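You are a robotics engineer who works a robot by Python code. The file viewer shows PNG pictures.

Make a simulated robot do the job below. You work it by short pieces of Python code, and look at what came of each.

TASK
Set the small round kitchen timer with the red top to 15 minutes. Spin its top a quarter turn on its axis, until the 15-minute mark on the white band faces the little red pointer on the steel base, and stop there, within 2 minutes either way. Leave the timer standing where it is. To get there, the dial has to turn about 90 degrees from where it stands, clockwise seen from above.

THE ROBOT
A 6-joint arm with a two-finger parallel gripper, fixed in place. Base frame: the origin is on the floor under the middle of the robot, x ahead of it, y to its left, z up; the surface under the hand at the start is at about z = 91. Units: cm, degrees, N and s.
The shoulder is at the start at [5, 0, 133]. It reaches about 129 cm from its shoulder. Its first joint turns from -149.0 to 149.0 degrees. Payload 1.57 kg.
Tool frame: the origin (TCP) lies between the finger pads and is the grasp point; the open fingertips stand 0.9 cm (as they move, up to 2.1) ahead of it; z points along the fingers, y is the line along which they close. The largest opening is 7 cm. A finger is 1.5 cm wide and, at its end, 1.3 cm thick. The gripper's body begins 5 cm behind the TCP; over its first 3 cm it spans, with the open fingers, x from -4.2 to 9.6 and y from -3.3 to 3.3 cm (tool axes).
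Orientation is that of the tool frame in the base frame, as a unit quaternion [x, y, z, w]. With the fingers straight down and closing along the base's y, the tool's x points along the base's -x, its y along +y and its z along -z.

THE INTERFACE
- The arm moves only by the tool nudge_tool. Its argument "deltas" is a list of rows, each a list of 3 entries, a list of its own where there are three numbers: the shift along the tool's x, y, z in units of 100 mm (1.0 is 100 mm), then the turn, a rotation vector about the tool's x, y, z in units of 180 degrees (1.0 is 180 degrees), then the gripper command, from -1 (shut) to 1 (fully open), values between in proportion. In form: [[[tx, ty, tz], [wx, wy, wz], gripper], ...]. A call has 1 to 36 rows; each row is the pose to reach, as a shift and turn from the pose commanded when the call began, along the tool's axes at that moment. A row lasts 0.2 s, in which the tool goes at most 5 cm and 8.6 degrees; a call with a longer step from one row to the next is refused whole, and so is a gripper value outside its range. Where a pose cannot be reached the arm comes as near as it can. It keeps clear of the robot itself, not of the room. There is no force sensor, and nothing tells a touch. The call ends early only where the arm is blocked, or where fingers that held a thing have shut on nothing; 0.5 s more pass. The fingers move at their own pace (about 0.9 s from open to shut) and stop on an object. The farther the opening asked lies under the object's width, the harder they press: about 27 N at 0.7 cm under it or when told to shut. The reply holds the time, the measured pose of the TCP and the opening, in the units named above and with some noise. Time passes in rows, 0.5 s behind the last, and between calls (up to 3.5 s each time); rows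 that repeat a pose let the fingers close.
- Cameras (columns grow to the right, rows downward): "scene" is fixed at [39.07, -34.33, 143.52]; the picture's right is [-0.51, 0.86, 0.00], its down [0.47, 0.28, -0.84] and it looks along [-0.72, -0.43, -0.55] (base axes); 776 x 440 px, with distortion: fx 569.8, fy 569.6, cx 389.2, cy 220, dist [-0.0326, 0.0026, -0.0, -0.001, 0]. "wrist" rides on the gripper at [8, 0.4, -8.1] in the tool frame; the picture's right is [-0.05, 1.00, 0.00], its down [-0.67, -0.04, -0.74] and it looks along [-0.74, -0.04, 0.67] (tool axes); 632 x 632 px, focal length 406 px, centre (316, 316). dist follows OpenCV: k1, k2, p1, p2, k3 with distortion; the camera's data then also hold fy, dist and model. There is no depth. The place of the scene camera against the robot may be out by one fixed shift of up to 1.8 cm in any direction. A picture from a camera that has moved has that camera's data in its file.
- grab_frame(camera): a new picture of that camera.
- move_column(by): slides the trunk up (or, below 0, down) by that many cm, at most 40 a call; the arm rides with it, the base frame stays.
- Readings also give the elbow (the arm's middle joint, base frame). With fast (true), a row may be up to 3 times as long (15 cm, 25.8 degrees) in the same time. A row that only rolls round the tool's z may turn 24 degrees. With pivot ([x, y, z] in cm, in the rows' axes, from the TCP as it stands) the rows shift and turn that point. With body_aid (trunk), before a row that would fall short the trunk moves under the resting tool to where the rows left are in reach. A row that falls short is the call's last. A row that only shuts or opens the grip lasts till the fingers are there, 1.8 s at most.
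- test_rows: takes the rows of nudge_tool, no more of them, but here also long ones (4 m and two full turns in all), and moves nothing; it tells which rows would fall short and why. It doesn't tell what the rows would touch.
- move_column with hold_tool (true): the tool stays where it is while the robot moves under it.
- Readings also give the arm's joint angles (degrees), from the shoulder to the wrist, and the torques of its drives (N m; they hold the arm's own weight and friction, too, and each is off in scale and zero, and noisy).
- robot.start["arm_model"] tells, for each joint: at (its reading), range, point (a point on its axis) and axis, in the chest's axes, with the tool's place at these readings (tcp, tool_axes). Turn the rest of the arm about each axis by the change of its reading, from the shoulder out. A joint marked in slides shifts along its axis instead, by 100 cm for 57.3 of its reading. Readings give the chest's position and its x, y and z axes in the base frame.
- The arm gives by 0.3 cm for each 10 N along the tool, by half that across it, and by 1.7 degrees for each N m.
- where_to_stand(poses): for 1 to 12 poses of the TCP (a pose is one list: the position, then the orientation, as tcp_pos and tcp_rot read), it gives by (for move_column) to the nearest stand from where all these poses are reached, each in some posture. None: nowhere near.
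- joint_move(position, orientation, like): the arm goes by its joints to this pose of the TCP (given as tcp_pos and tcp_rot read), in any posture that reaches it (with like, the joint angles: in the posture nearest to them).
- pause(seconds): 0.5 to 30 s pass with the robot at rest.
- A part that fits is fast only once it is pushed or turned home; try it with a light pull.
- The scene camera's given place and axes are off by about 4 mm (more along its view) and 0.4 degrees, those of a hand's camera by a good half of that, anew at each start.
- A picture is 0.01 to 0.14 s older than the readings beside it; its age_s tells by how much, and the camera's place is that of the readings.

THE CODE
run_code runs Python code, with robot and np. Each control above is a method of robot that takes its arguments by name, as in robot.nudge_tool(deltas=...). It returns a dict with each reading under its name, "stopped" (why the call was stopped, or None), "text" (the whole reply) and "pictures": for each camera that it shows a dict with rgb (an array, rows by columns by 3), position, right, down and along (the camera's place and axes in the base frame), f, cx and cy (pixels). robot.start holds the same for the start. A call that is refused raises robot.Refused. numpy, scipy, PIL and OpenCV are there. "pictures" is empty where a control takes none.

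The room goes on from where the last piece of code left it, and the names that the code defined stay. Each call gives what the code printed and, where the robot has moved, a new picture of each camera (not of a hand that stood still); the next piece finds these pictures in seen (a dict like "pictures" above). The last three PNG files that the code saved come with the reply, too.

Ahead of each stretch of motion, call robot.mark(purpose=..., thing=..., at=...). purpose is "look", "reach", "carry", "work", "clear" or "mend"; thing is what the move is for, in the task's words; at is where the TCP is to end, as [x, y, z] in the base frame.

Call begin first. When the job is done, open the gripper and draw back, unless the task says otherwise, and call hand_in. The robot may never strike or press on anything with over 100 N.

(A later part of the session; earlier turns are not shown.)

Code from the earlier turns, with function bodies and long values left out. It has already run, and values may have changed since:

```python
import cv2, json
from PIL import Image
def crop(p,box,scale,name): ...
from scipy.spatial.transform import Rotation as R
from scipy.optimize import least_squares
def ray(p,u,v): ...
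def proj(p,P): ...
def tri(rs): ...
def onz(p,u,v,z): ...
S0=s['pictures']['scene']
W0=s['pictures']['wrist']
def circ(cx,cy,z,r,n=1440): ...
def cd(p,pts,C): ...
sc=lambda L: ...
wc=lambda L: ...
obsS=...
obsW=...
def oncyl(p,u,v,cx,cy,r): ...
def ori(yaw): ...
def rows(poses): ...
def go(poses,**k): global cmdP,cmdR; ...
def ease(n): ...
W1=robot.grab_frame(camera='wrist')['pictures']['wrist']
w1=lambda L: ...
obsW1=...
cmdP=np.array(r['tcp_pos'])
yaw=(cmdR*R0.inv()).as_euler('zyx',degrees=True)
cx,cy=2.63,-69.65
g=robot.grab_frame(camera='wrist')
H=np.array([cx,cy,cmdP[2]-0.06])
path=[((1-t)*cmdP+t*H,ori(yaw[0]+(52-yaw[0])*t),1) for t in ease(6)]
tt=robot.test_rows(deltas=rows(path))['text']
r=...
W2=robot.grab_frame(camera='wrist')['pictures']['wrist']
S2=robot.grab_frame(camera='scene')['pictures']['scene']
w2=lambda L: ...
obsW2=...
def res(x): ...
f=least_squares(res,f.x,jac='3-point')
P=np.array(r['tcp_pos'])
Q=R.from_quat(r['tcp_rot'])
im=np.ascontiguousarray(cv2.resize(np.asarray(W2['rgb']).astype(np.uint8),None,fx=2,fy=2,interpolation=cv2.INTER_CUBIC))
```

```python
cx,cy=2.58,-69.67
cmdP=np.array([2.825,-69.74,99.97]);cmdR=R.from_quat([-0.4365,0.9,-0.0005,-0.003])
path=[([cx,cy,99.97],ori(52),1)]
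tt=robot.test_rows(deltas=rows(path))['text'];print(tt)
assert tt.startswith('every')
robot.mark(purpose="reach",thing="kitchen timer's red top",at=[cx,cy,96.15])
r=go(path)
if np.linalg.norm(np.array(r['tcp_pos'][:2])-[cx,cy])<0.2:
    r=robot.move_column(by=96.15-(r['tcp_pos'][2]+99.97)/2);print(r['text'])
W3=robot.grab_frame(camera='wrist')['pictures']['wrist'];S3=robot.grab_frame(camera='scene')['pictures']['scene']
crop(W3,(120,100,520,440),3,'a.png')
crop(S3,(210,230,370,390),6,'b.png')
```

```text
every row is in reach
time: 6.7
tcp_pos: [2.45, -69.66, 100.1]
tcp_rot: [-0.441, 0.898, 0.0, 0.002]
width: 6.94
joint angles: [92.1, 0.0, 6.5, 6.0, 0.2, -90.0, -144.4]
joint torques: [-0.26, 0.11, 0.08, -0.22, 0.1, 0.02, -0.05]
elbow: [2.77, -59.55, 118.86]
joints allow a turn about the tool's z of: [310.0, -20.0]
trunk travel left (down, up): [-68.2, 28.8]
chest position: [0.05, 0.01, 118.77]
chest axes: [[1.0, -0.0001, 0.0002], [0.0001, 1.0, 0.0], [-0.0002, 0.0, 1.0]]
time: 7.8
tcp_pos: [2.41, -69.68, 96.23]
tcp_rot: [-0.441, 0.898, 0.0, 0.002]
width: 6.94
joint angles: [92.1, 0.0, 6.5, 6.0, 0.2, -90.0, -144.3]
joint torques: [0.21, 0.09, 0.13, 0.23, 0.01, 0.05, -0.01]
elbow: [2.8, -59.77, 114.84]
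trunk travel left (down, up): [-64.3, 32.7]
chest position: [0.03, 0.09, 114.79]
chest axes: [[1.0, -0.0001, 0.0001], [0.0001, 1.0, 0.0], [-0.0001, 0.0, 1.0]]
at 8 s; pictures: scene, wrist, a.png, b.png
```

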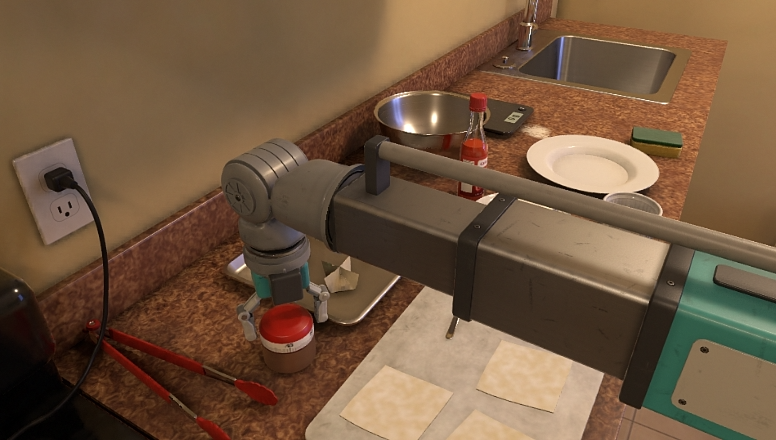

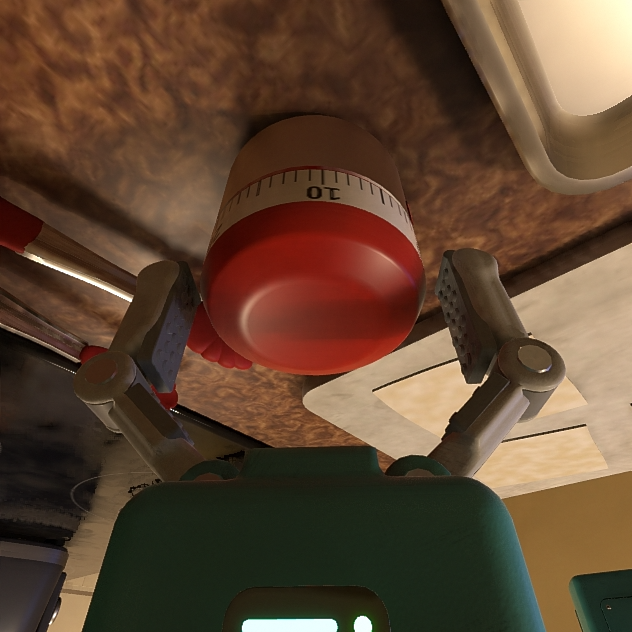

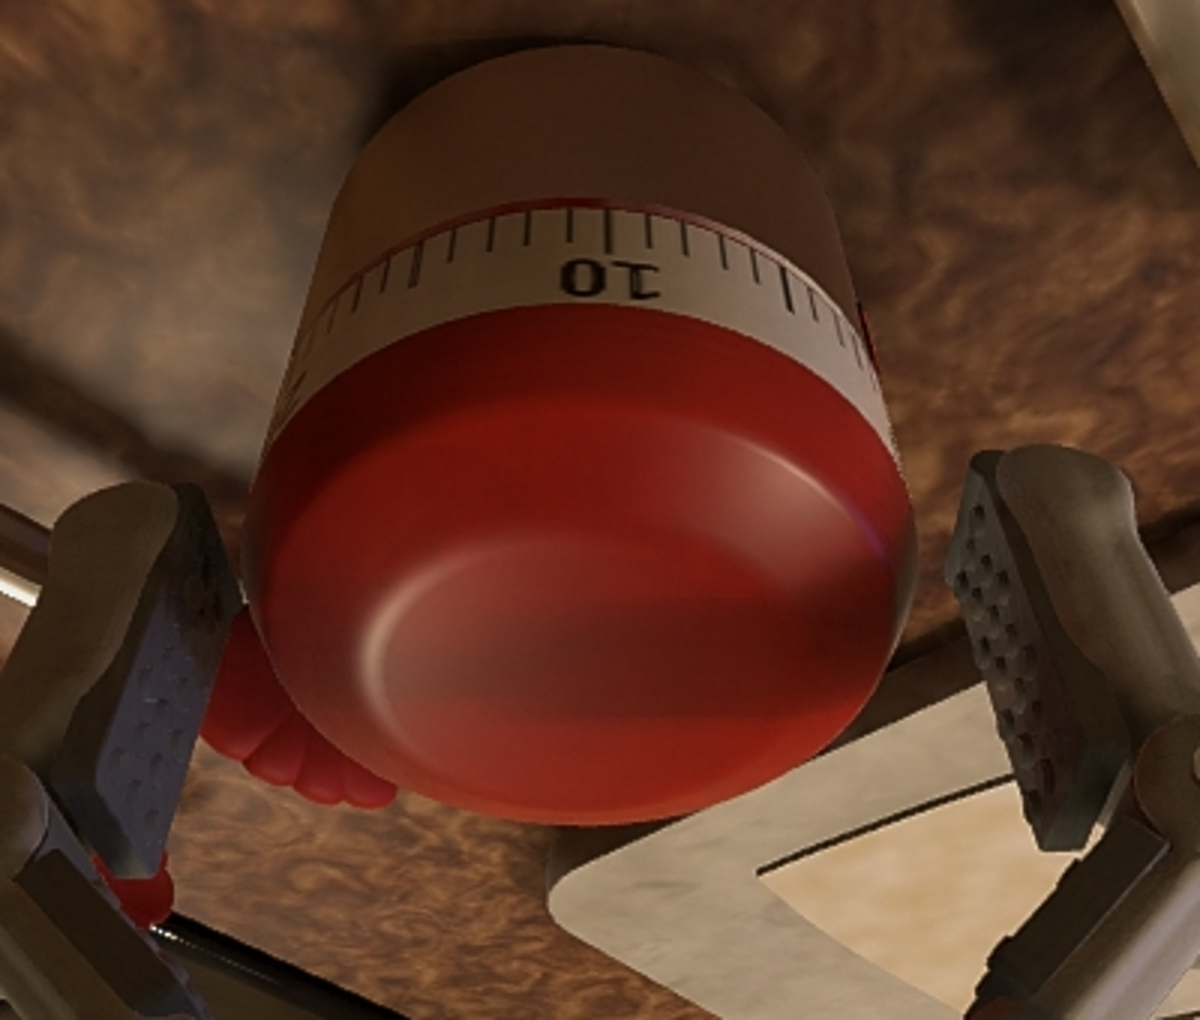

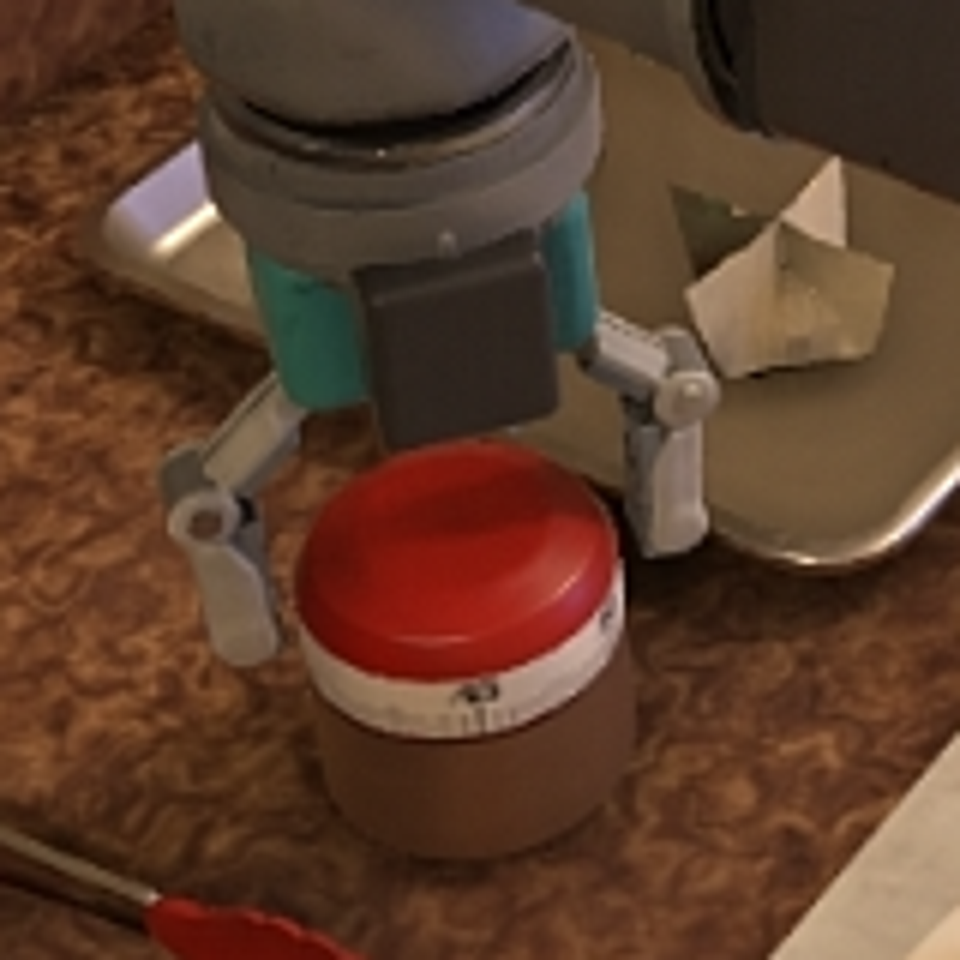

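```python
cmdP=np.array([2.45,-69.67,96.23]);cmdR=ori(52.3)
G=np.array([cx,cy,96.23])
robot.mark(purpose="reach",thing="kitchen timer's red top",at=G.tolist())
r=go([(G,ori(52.3),1),(G,ori(52.3),-1)])
W4=robot.grab_frame(camera='wrist')['pictures']['wrist']
crop(W4,(120,100,520,440),3,'a.png')
if 5.6<r['width']<6.5:
    path=[(G,ori(52.3-25*t),-1) for t in ease(5)]
    tt=robot.test_rows(deltas=rows(path))['text'];print(tt)
    assert tt.startswith('every')
    robot.mark(purpose="work",thing="kitchen timer's red top",at=G.tolist())
    r=go(path)
W5=robot.grab_frame(camera='wrist')['pictures']['wrist'];S5=robot.grab_frame(camera='scene')['pictures']['scene']
crop(W5,(120,100,520,440),3,'b.png')
crop(S5,(210,230,370,390),6,'c.png')
```

```text
time: 9.0
tcp_pos: [2.6, -69.56, 96.3]
tcp_rot: [-0.441, 0.898, 0.0, 0.002]
width: 6.15
joint angles: [92.0, 0.0, 6.4, 5.9, 0.2, -89.9, -144.3]
joint torques: [0.32, 0.12, -0.58, -0.63, -0.04, -0.12, -0.01]
elbow: [2.94, -59.46, 114.72]
joints allow a turn about the tool's z of: [310.0, -20.0]
trunk travel left (down, up): [-64.3, 32.7]
chest position: [0.03, 0.11, 114.8]
chest axes: [[1.0, -0.0001, 0.0001], [0.0001, 1.0, -0.0002], [-0.0001, 0.0002, 1.0]]
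every row is in reach
time: 10.3
tcp_pos: [2.55, -69.79, 96.24]
tcp_rot: [-0.238, 0.971, -0.001, 0.001]
width: 6.15
joint angles: [92.1, 0.0, 6.5, 6.0, 0.2, -89.9, -119.5]
joint torques: [0.08, 0.14, 2.06, 2.01, -0.09, 0.33, 0.03]
elbow: [2.94, -59.46, 114.72]
joints allow a turn about the tool's z of: [290.0, -50.0]
trunk travel left (down, up): [-64.3, 32.7]
chest position: [0.03, 0.12, 114.79]
chest axes: [[1.0, -0.0001, 0.0001], [0.0001, 1.0, -0.0003], [-0.0001, 0.0003, 1.0]]
at 10 s; pictures: scene, wrist, a.png, b.png, c.png
```

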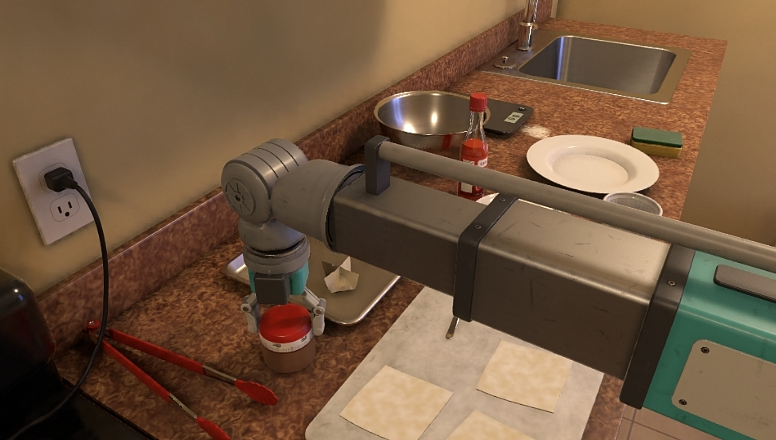

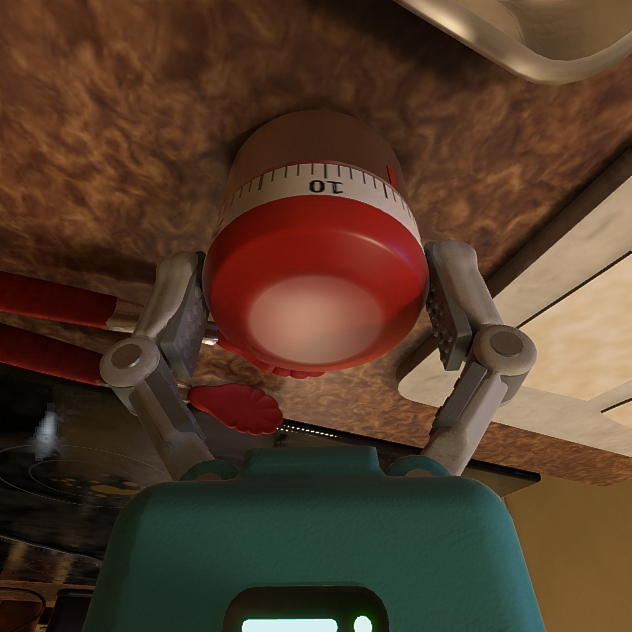

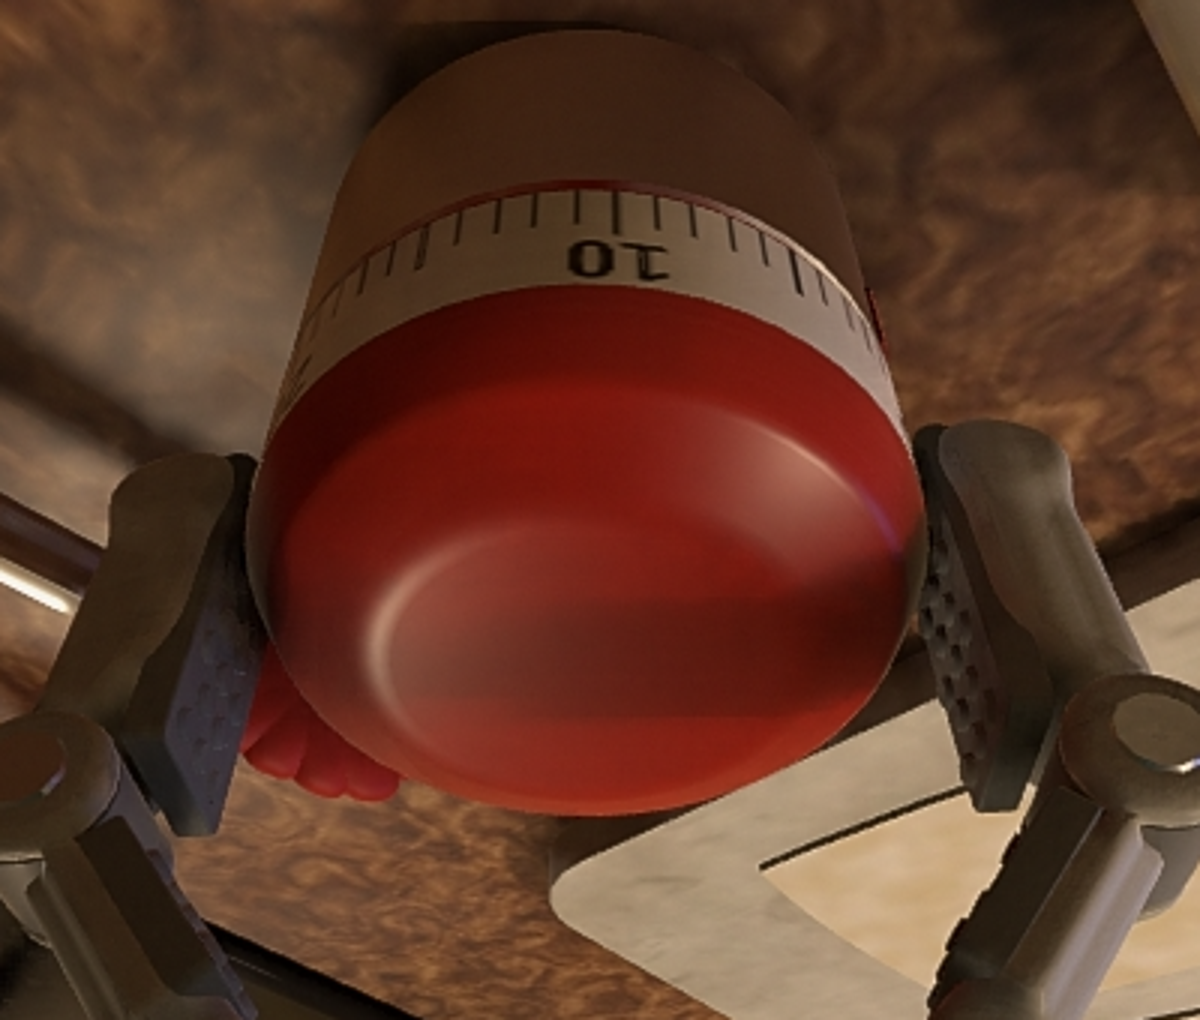

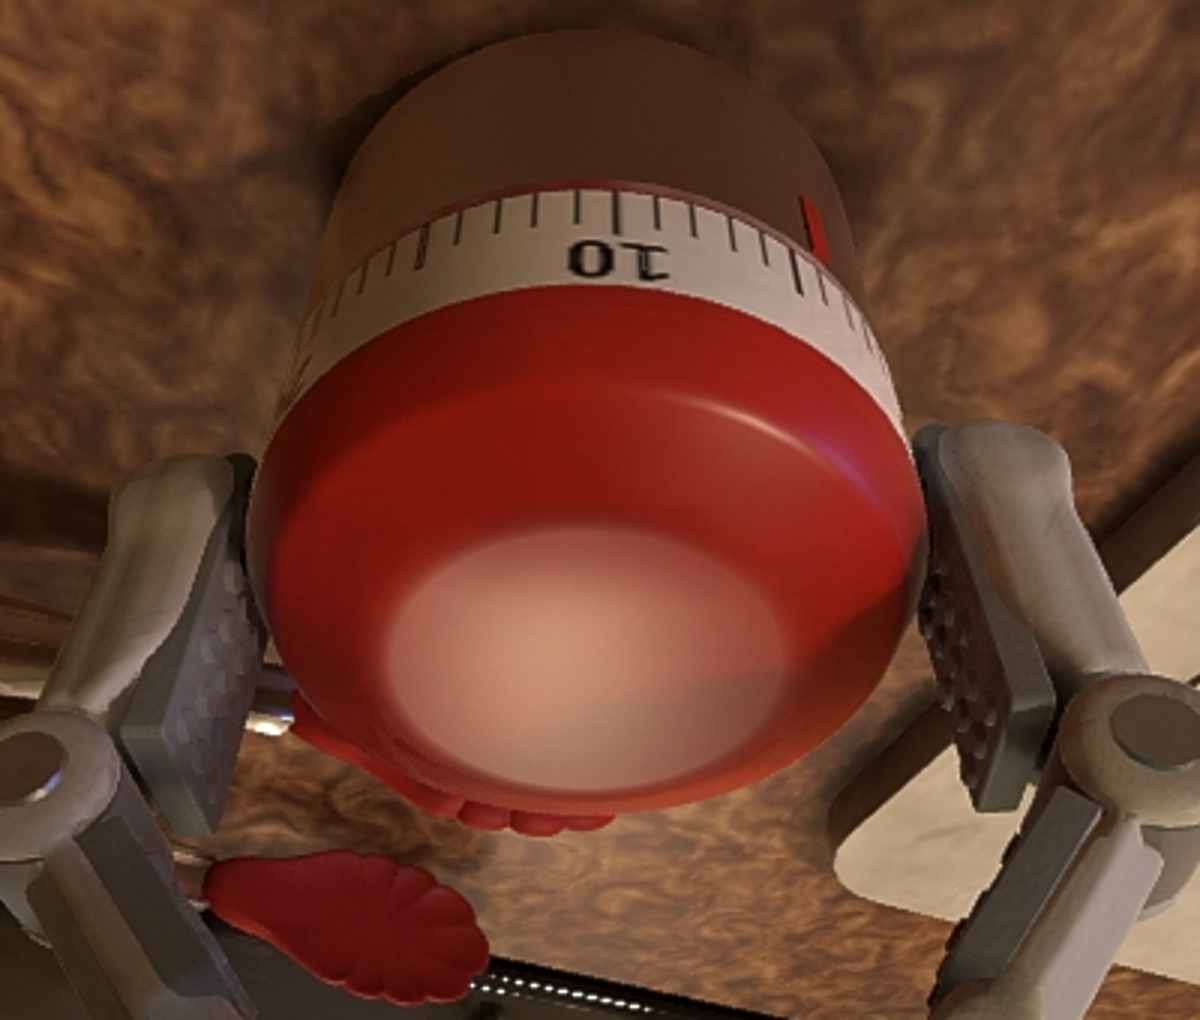

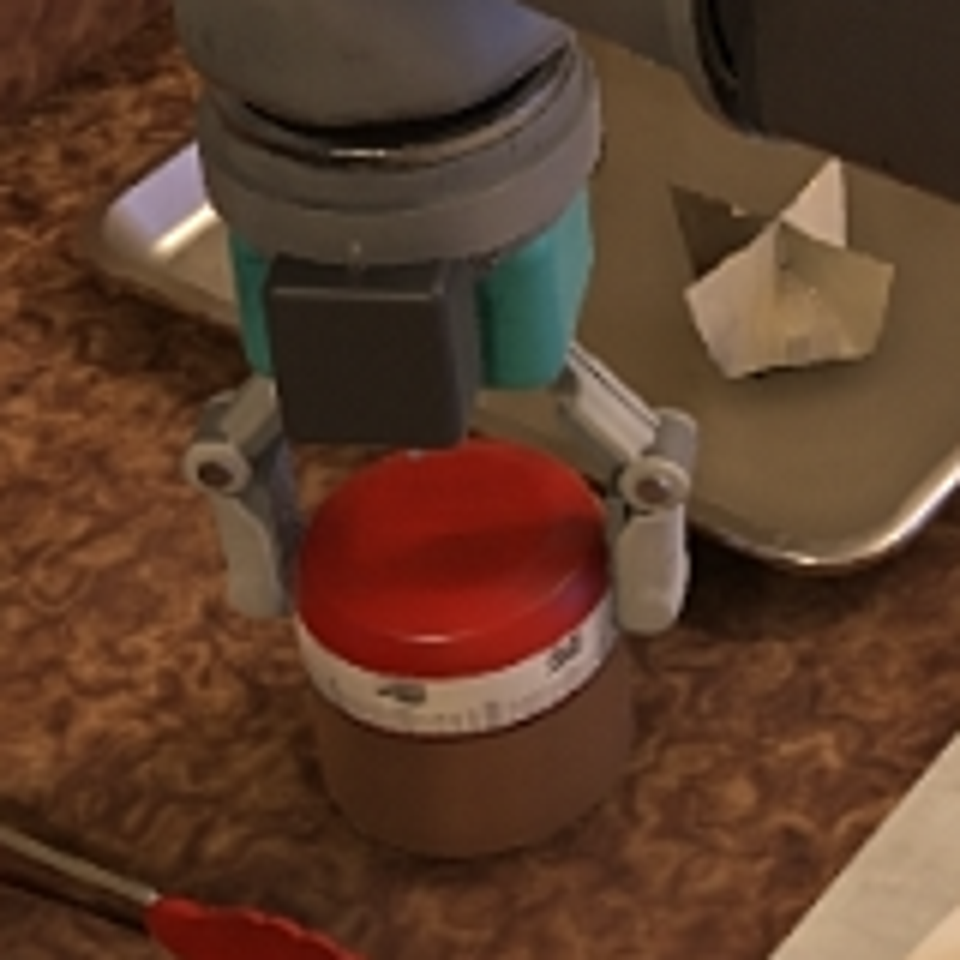

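```python
path=[(G,ori(27.3-66*t),-1) for t in ease(12)]
tt=robot.test_rows(deltas=rows(path))['text'];print(tt)
assert tt.startswith('every')
robot.mark(purpose="work",thing="kitchen timer's red top",at=G.tolist())
r=go(path)
W6=robot.grab_frame(camera='wrist')['pictures']['wrist'];S6=robot.grab_frame(camera='scene')['pictures']['scene']
crop(W6,(120,100,520,440),3,'b.png')
crop(S6,(210,230,370,390),6,'c.png')
```

```text
every row is in reach
time: 12.9
tcp_pos: [2.62, -69.63, 96.3]
tcp_rot: [0.332, 0.943, -0.003, 0.002]
width: 6.15
joint angles: [92.0, 0.0, 6.4, 6.0, 0.1, -89.7, -53.2]
joint torques: [0.78, 0.11, -0.2, -0.07, 0.08, 0.1, 0.07]
elbow: [3.01, -59.47, 115.13]
joints allow a turn about the tool's z of: [220.0, -120.0]
trunk travel left (down, up): [-64.3, 32.7]
chest position: [0.03, 0.11, 114.79]
chest axes: [[1.0, -0.0001, 0.0001], [0.0001, 1.0, -0.0002], [-0.0001, 0.0002, 1.0]]
at 13 s; pictures: scene, wrist, b.png, c.png
```

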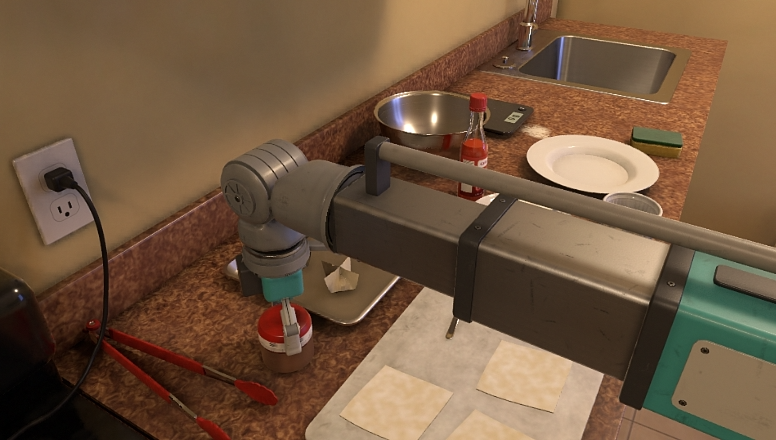

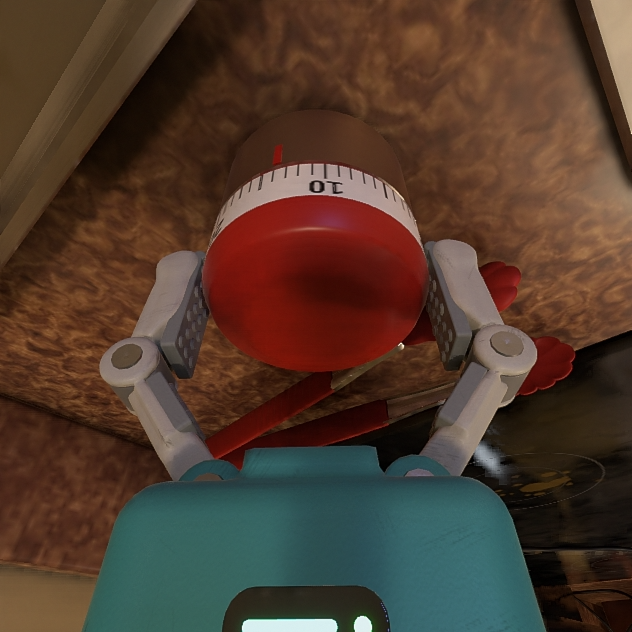

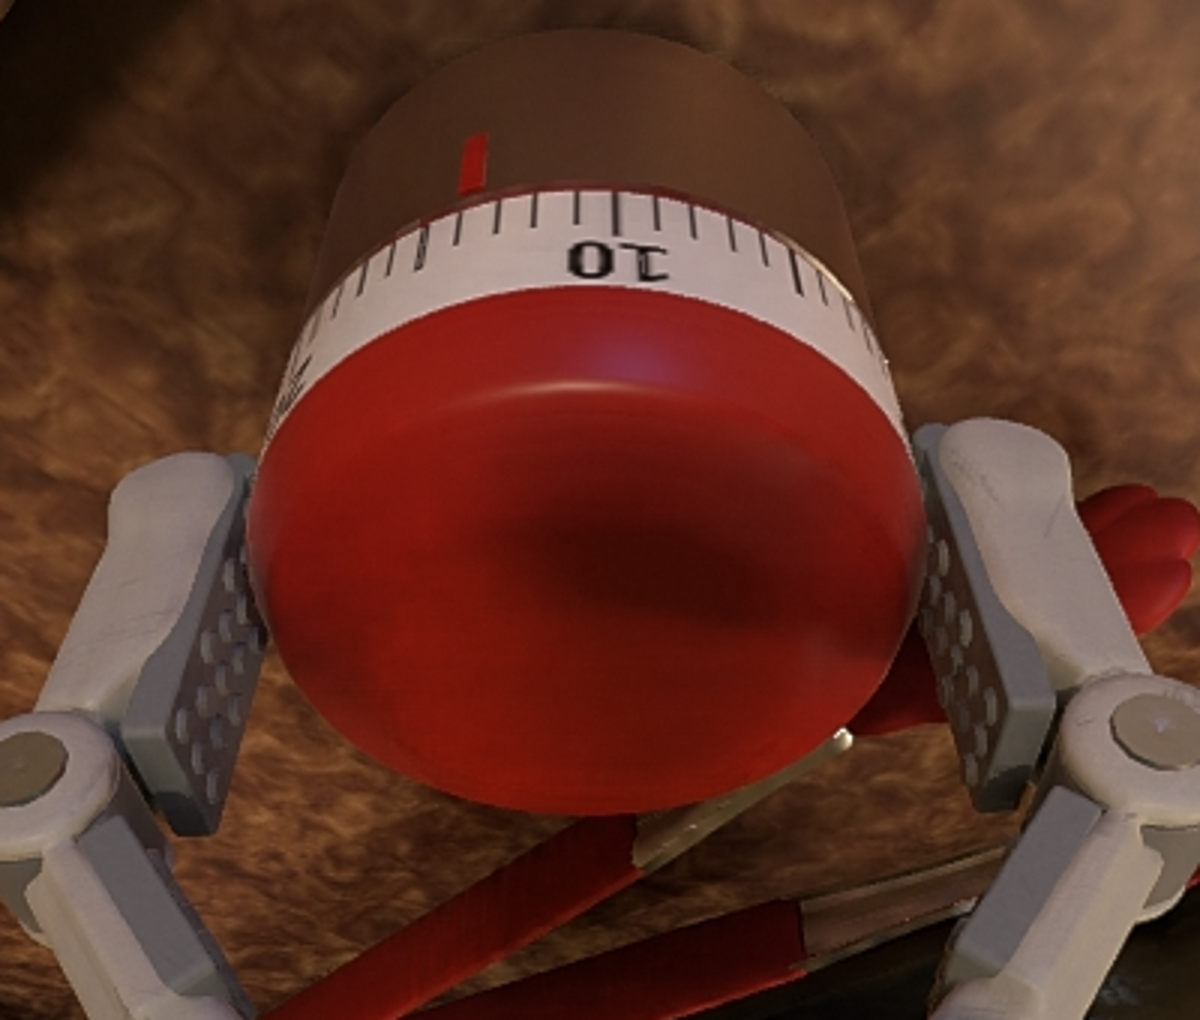

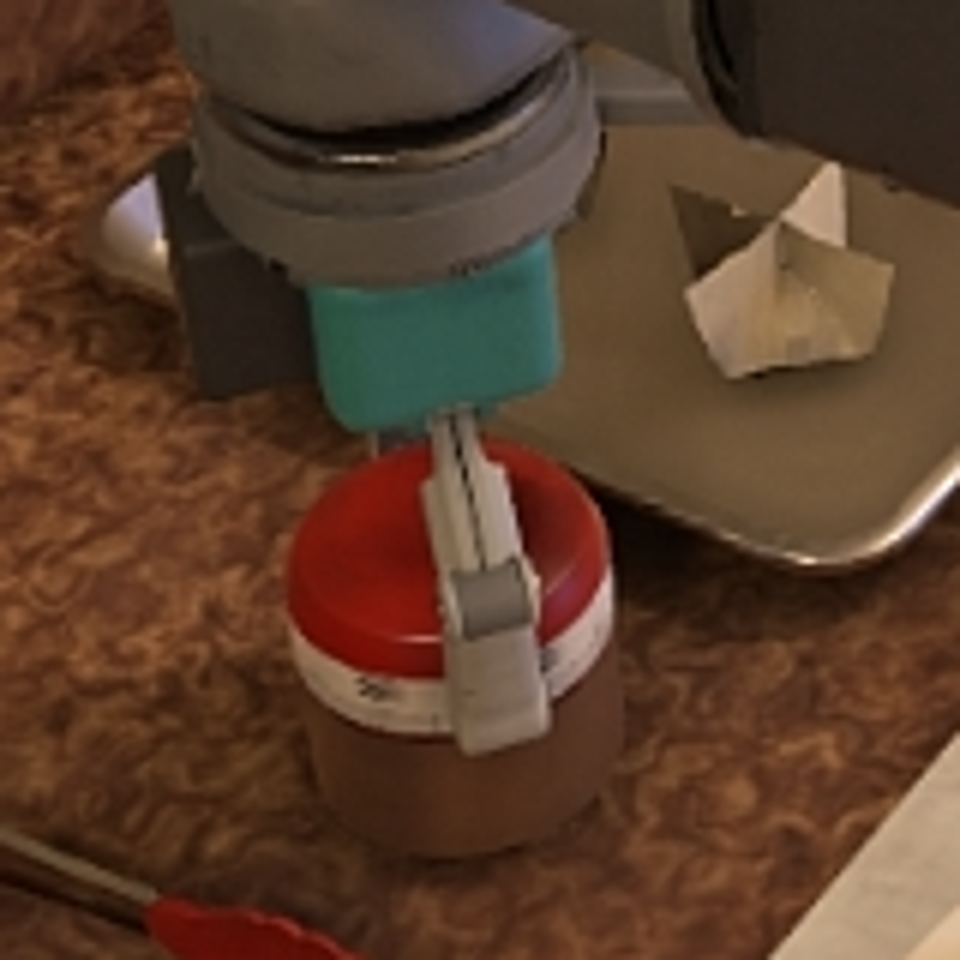

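```python
path=[(G,ori(-38.7-7.5*t),-1) for t in ease(3)]
robot.mark(purpose="work",thing="kitchen timer's red top",at=G.tolist())
r=go(path)
W7=robot.grab_frame(camera='wrist')['pictures']['wrist']
crop(W7,(120,100,520,440),3,'b.png')
```

```text
time: 13.7
tcp_pos: [2.63, -69.62, 96.3]
tcp_rot: [0.39, 0.921, -0.003, 0.002]
width: 6.15
joint angles: [92.0, 0.0, 6.4, 5.9, 0.2, -89.6, -46.0]
joint torques: [0.0, 0.11, -0.1, -0.03, -0.22, 0.0, 0.08]
elbow: [2.61, -59.55, 114.66]
joints allow a turn about the tool's z of: [210.0, -120.0]
trunk travel left (down, up): [-64.3, 32.7]
chest position: [0.03, 0.11, 114.79]
chest axes: [[1.0, -0.0001, 0.0001], [0.0001, 1.0, -0.0002], [-0.0001, 0.0002, 1.0]]
at 14 s; pictures: scene, wrist, b.png
```

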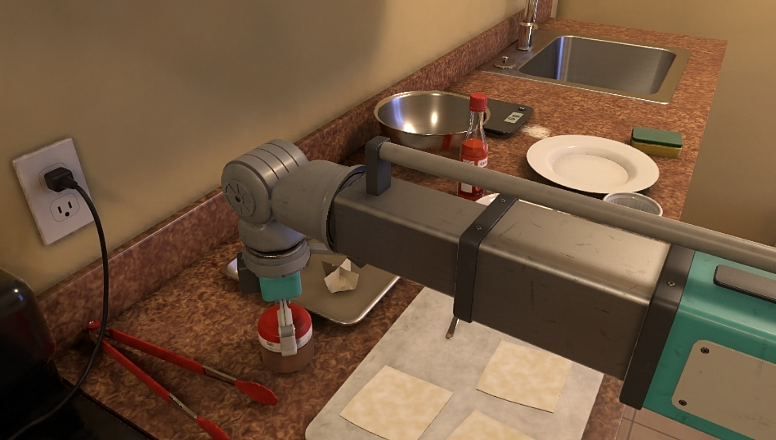

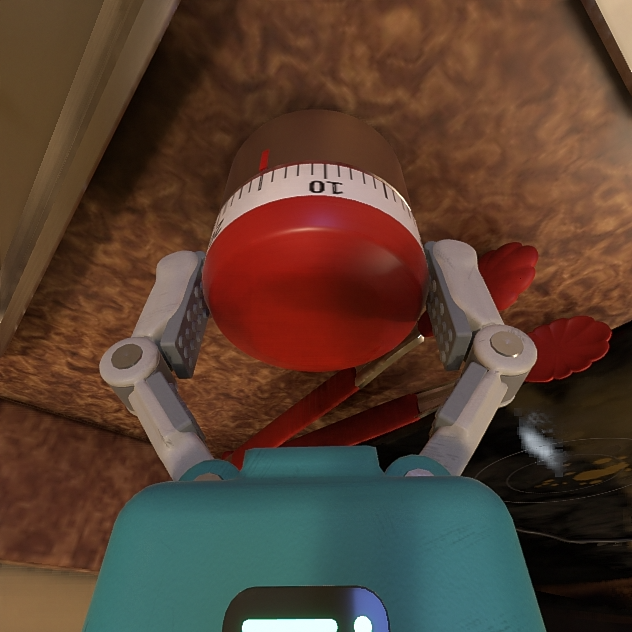

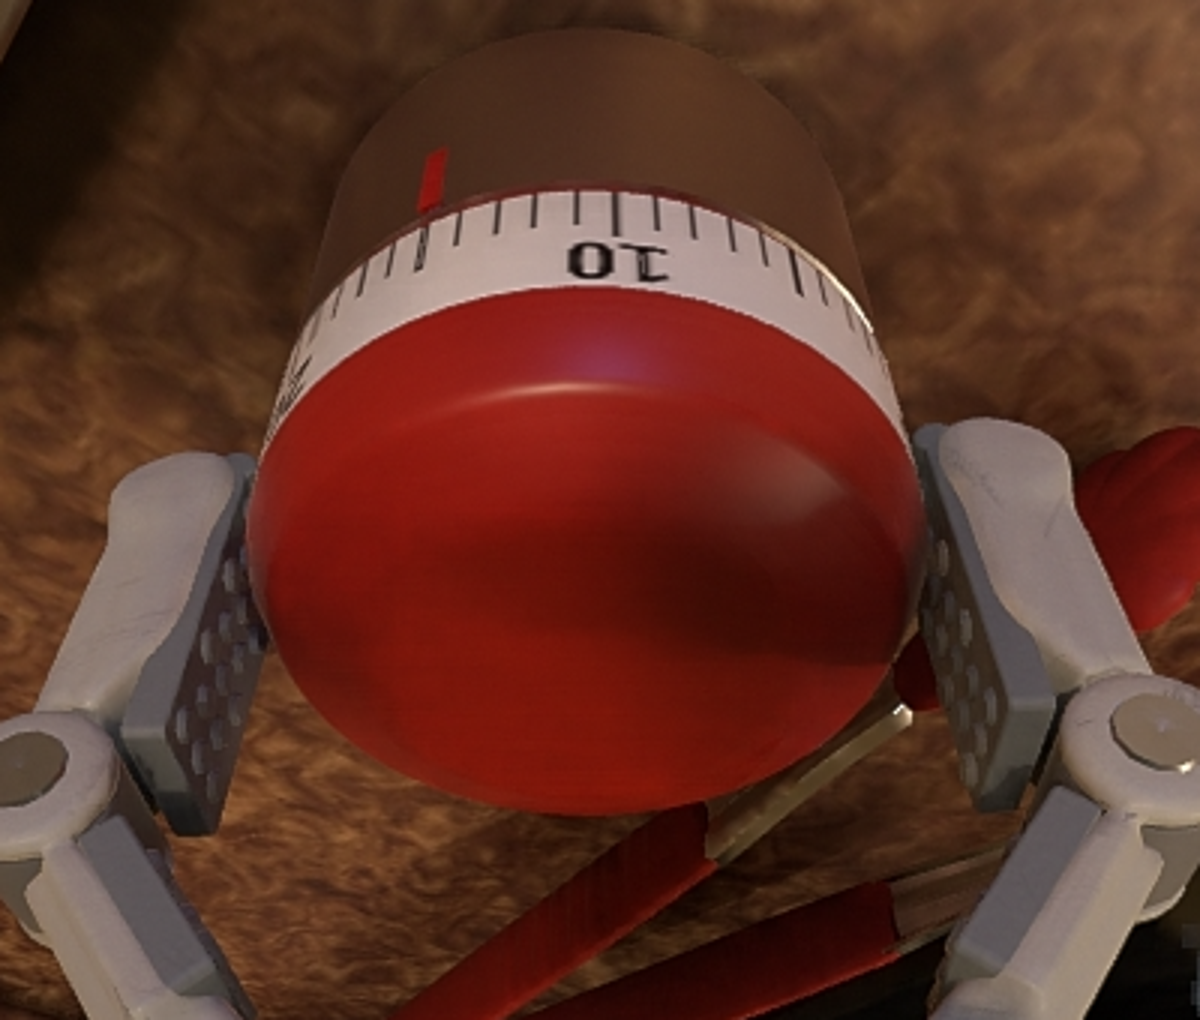

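```python
robot.mark(purpose="clear",thing="kitchen timer",at=[cx,cy,108.3])
r=go([(G,cmdR,1)])
W8=robot.grab_frame(camera='wrist')['pictures']['wrist']
crop(W8,(120,100,520,440),3,'a.png')
if r['width']>6.8:
    r=robot.move_column(by=12);print(r['text'])
W9=robot.grab_frame(camera='wrist')['pictures']['wrist'];S9=robot.grab_frame(camera='scene')['pictures']['scene']
crop(W9,(240,0,420,180),6,'b.png')
crop(S9,(240,290,340,390),9,'c.png')
```

```text
time: 14.2
tcp_pos: [2.62, -69.62, 96.28]
tcp_rot: [0.39, 0.921, -0.003, 0.002]
width: 6.98
joint angles: [92.0, 0.0, 6.4, 5.9, 0.2, -89.6, -46.0]
joint torques: [0.71, 0.11, -0.14, -0.08, 0.04, -0.02, -0.05]
elbow: [2.88, -59.44, 114.45]
joints allow a turn about the tool's z of: [210.0, -120.0]
trunk travel left (down, up): [-64.3, 32.7]
chest position: [0.03, 0.09, 114.78]
chest axes: [[1.0, -0.0001, 0.0001], [0.0001, 1.0, 0.0], [-0.0001, 0.0, 1.0]]
time: 15.9
tcp_pos: [2.55, -69.78, 108.29]
tcp_rot: [0.39, 0.921, -0.003, 0.002]
width: 6.98
joint angles: [92.1, 0.0, 6.4, 5.9, 0.2, -89.6, -46.1]
joint torques: [0.39, 0.12, 0.32, 0.51, -0.03, 0.0, -0.03]
elbow: [2.97, -59.47, 126.8]
trunk travel left (down, up): [-76.3, 20.7]
chest position: [-0.04, -0.01, 126.92]
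chest axes: [[1.0, -0.0001, 0.0001], [0.0001, 1.0, 0.0], [-0.0001, 0.0, 1.0]]
at 16 s; pictures: scene, wrist, a.png, b.png, c.png
```

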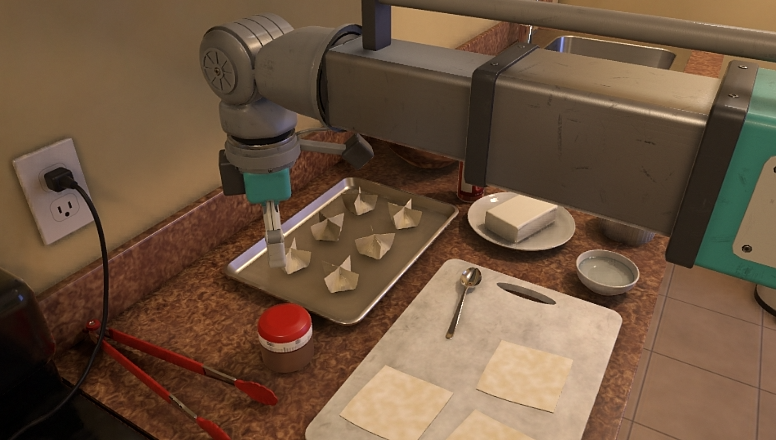

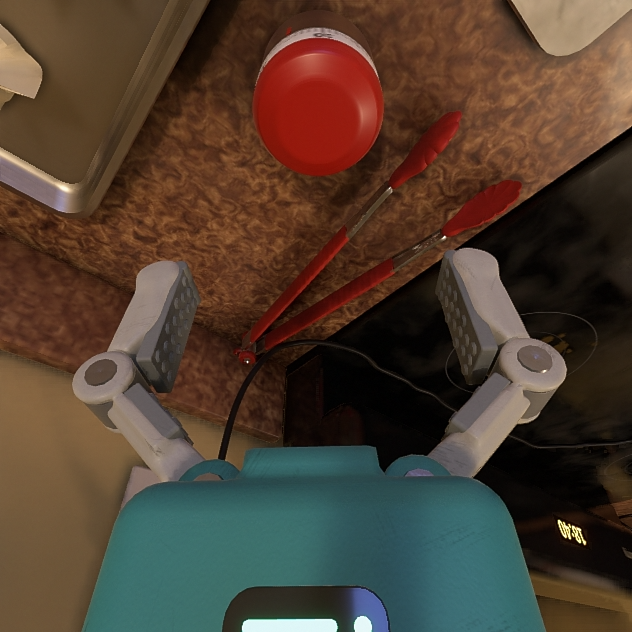

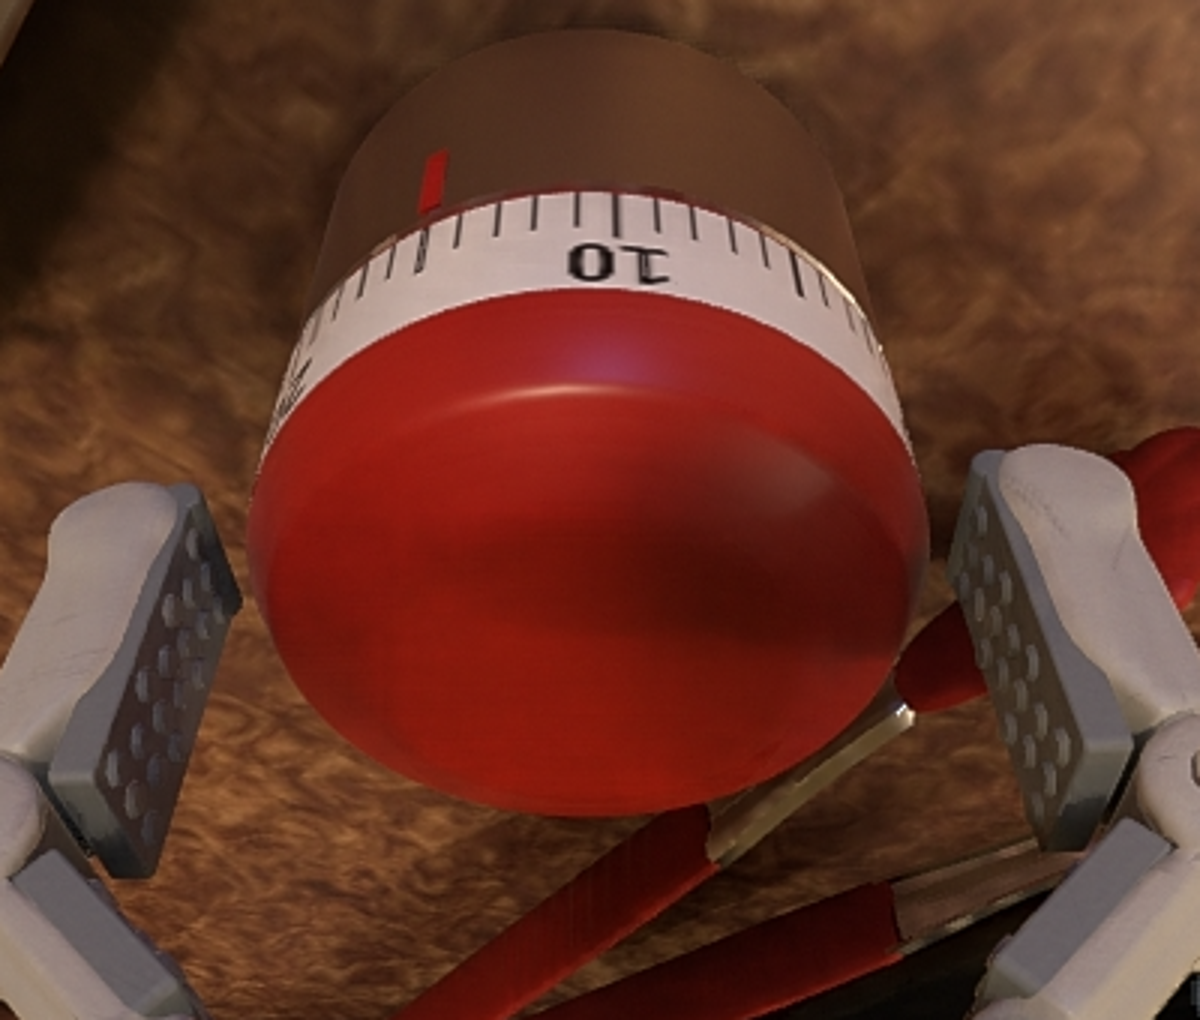

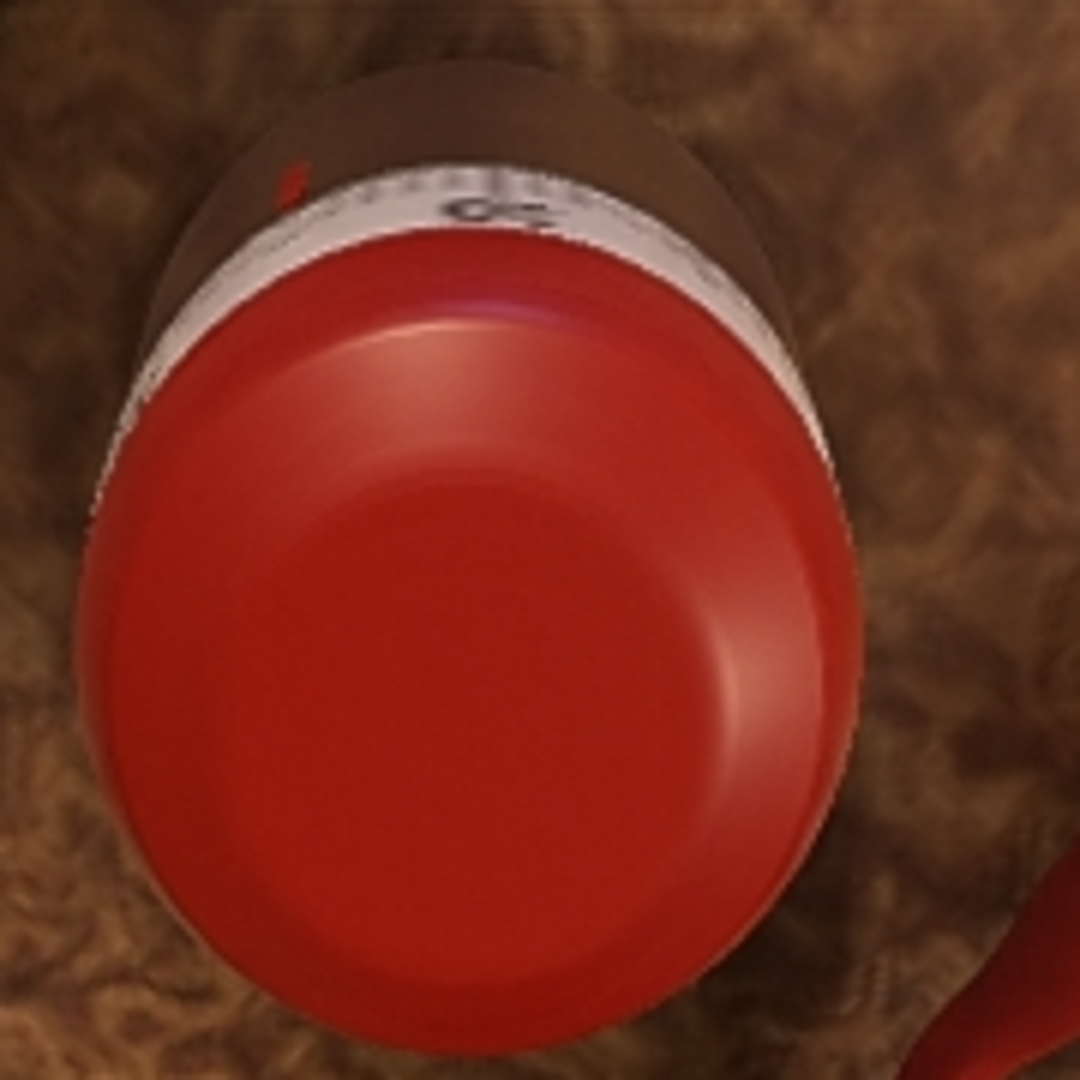

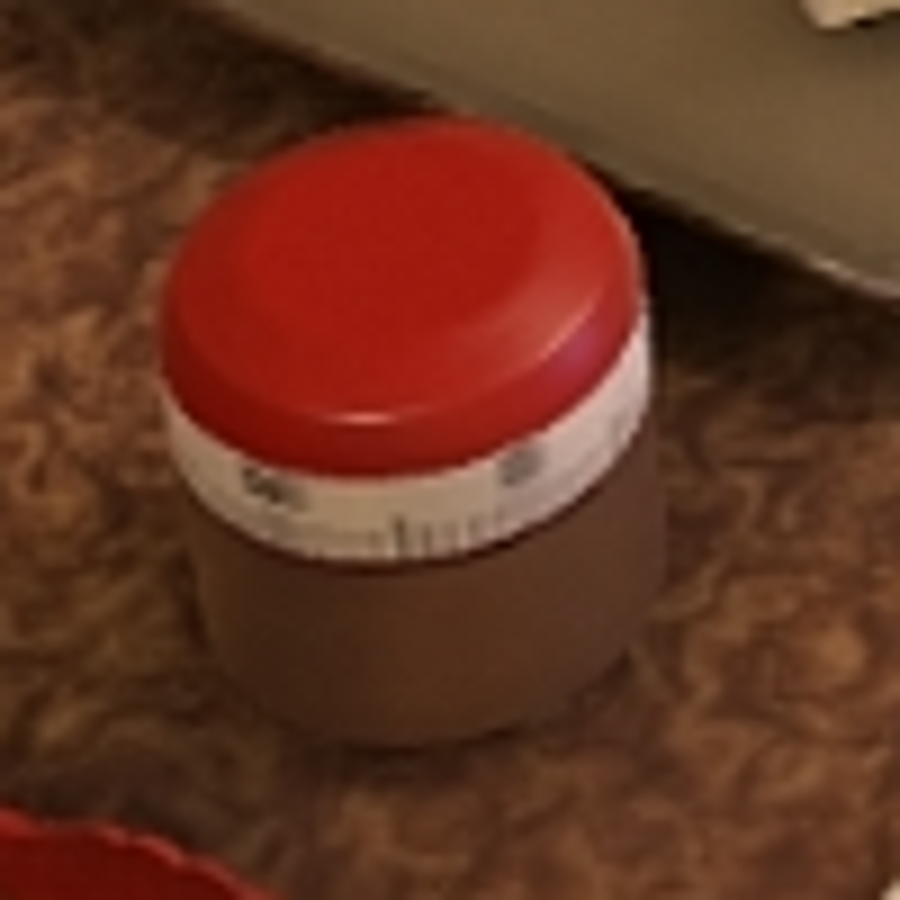

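Request:
hand_in()

```text
Handed in.
```

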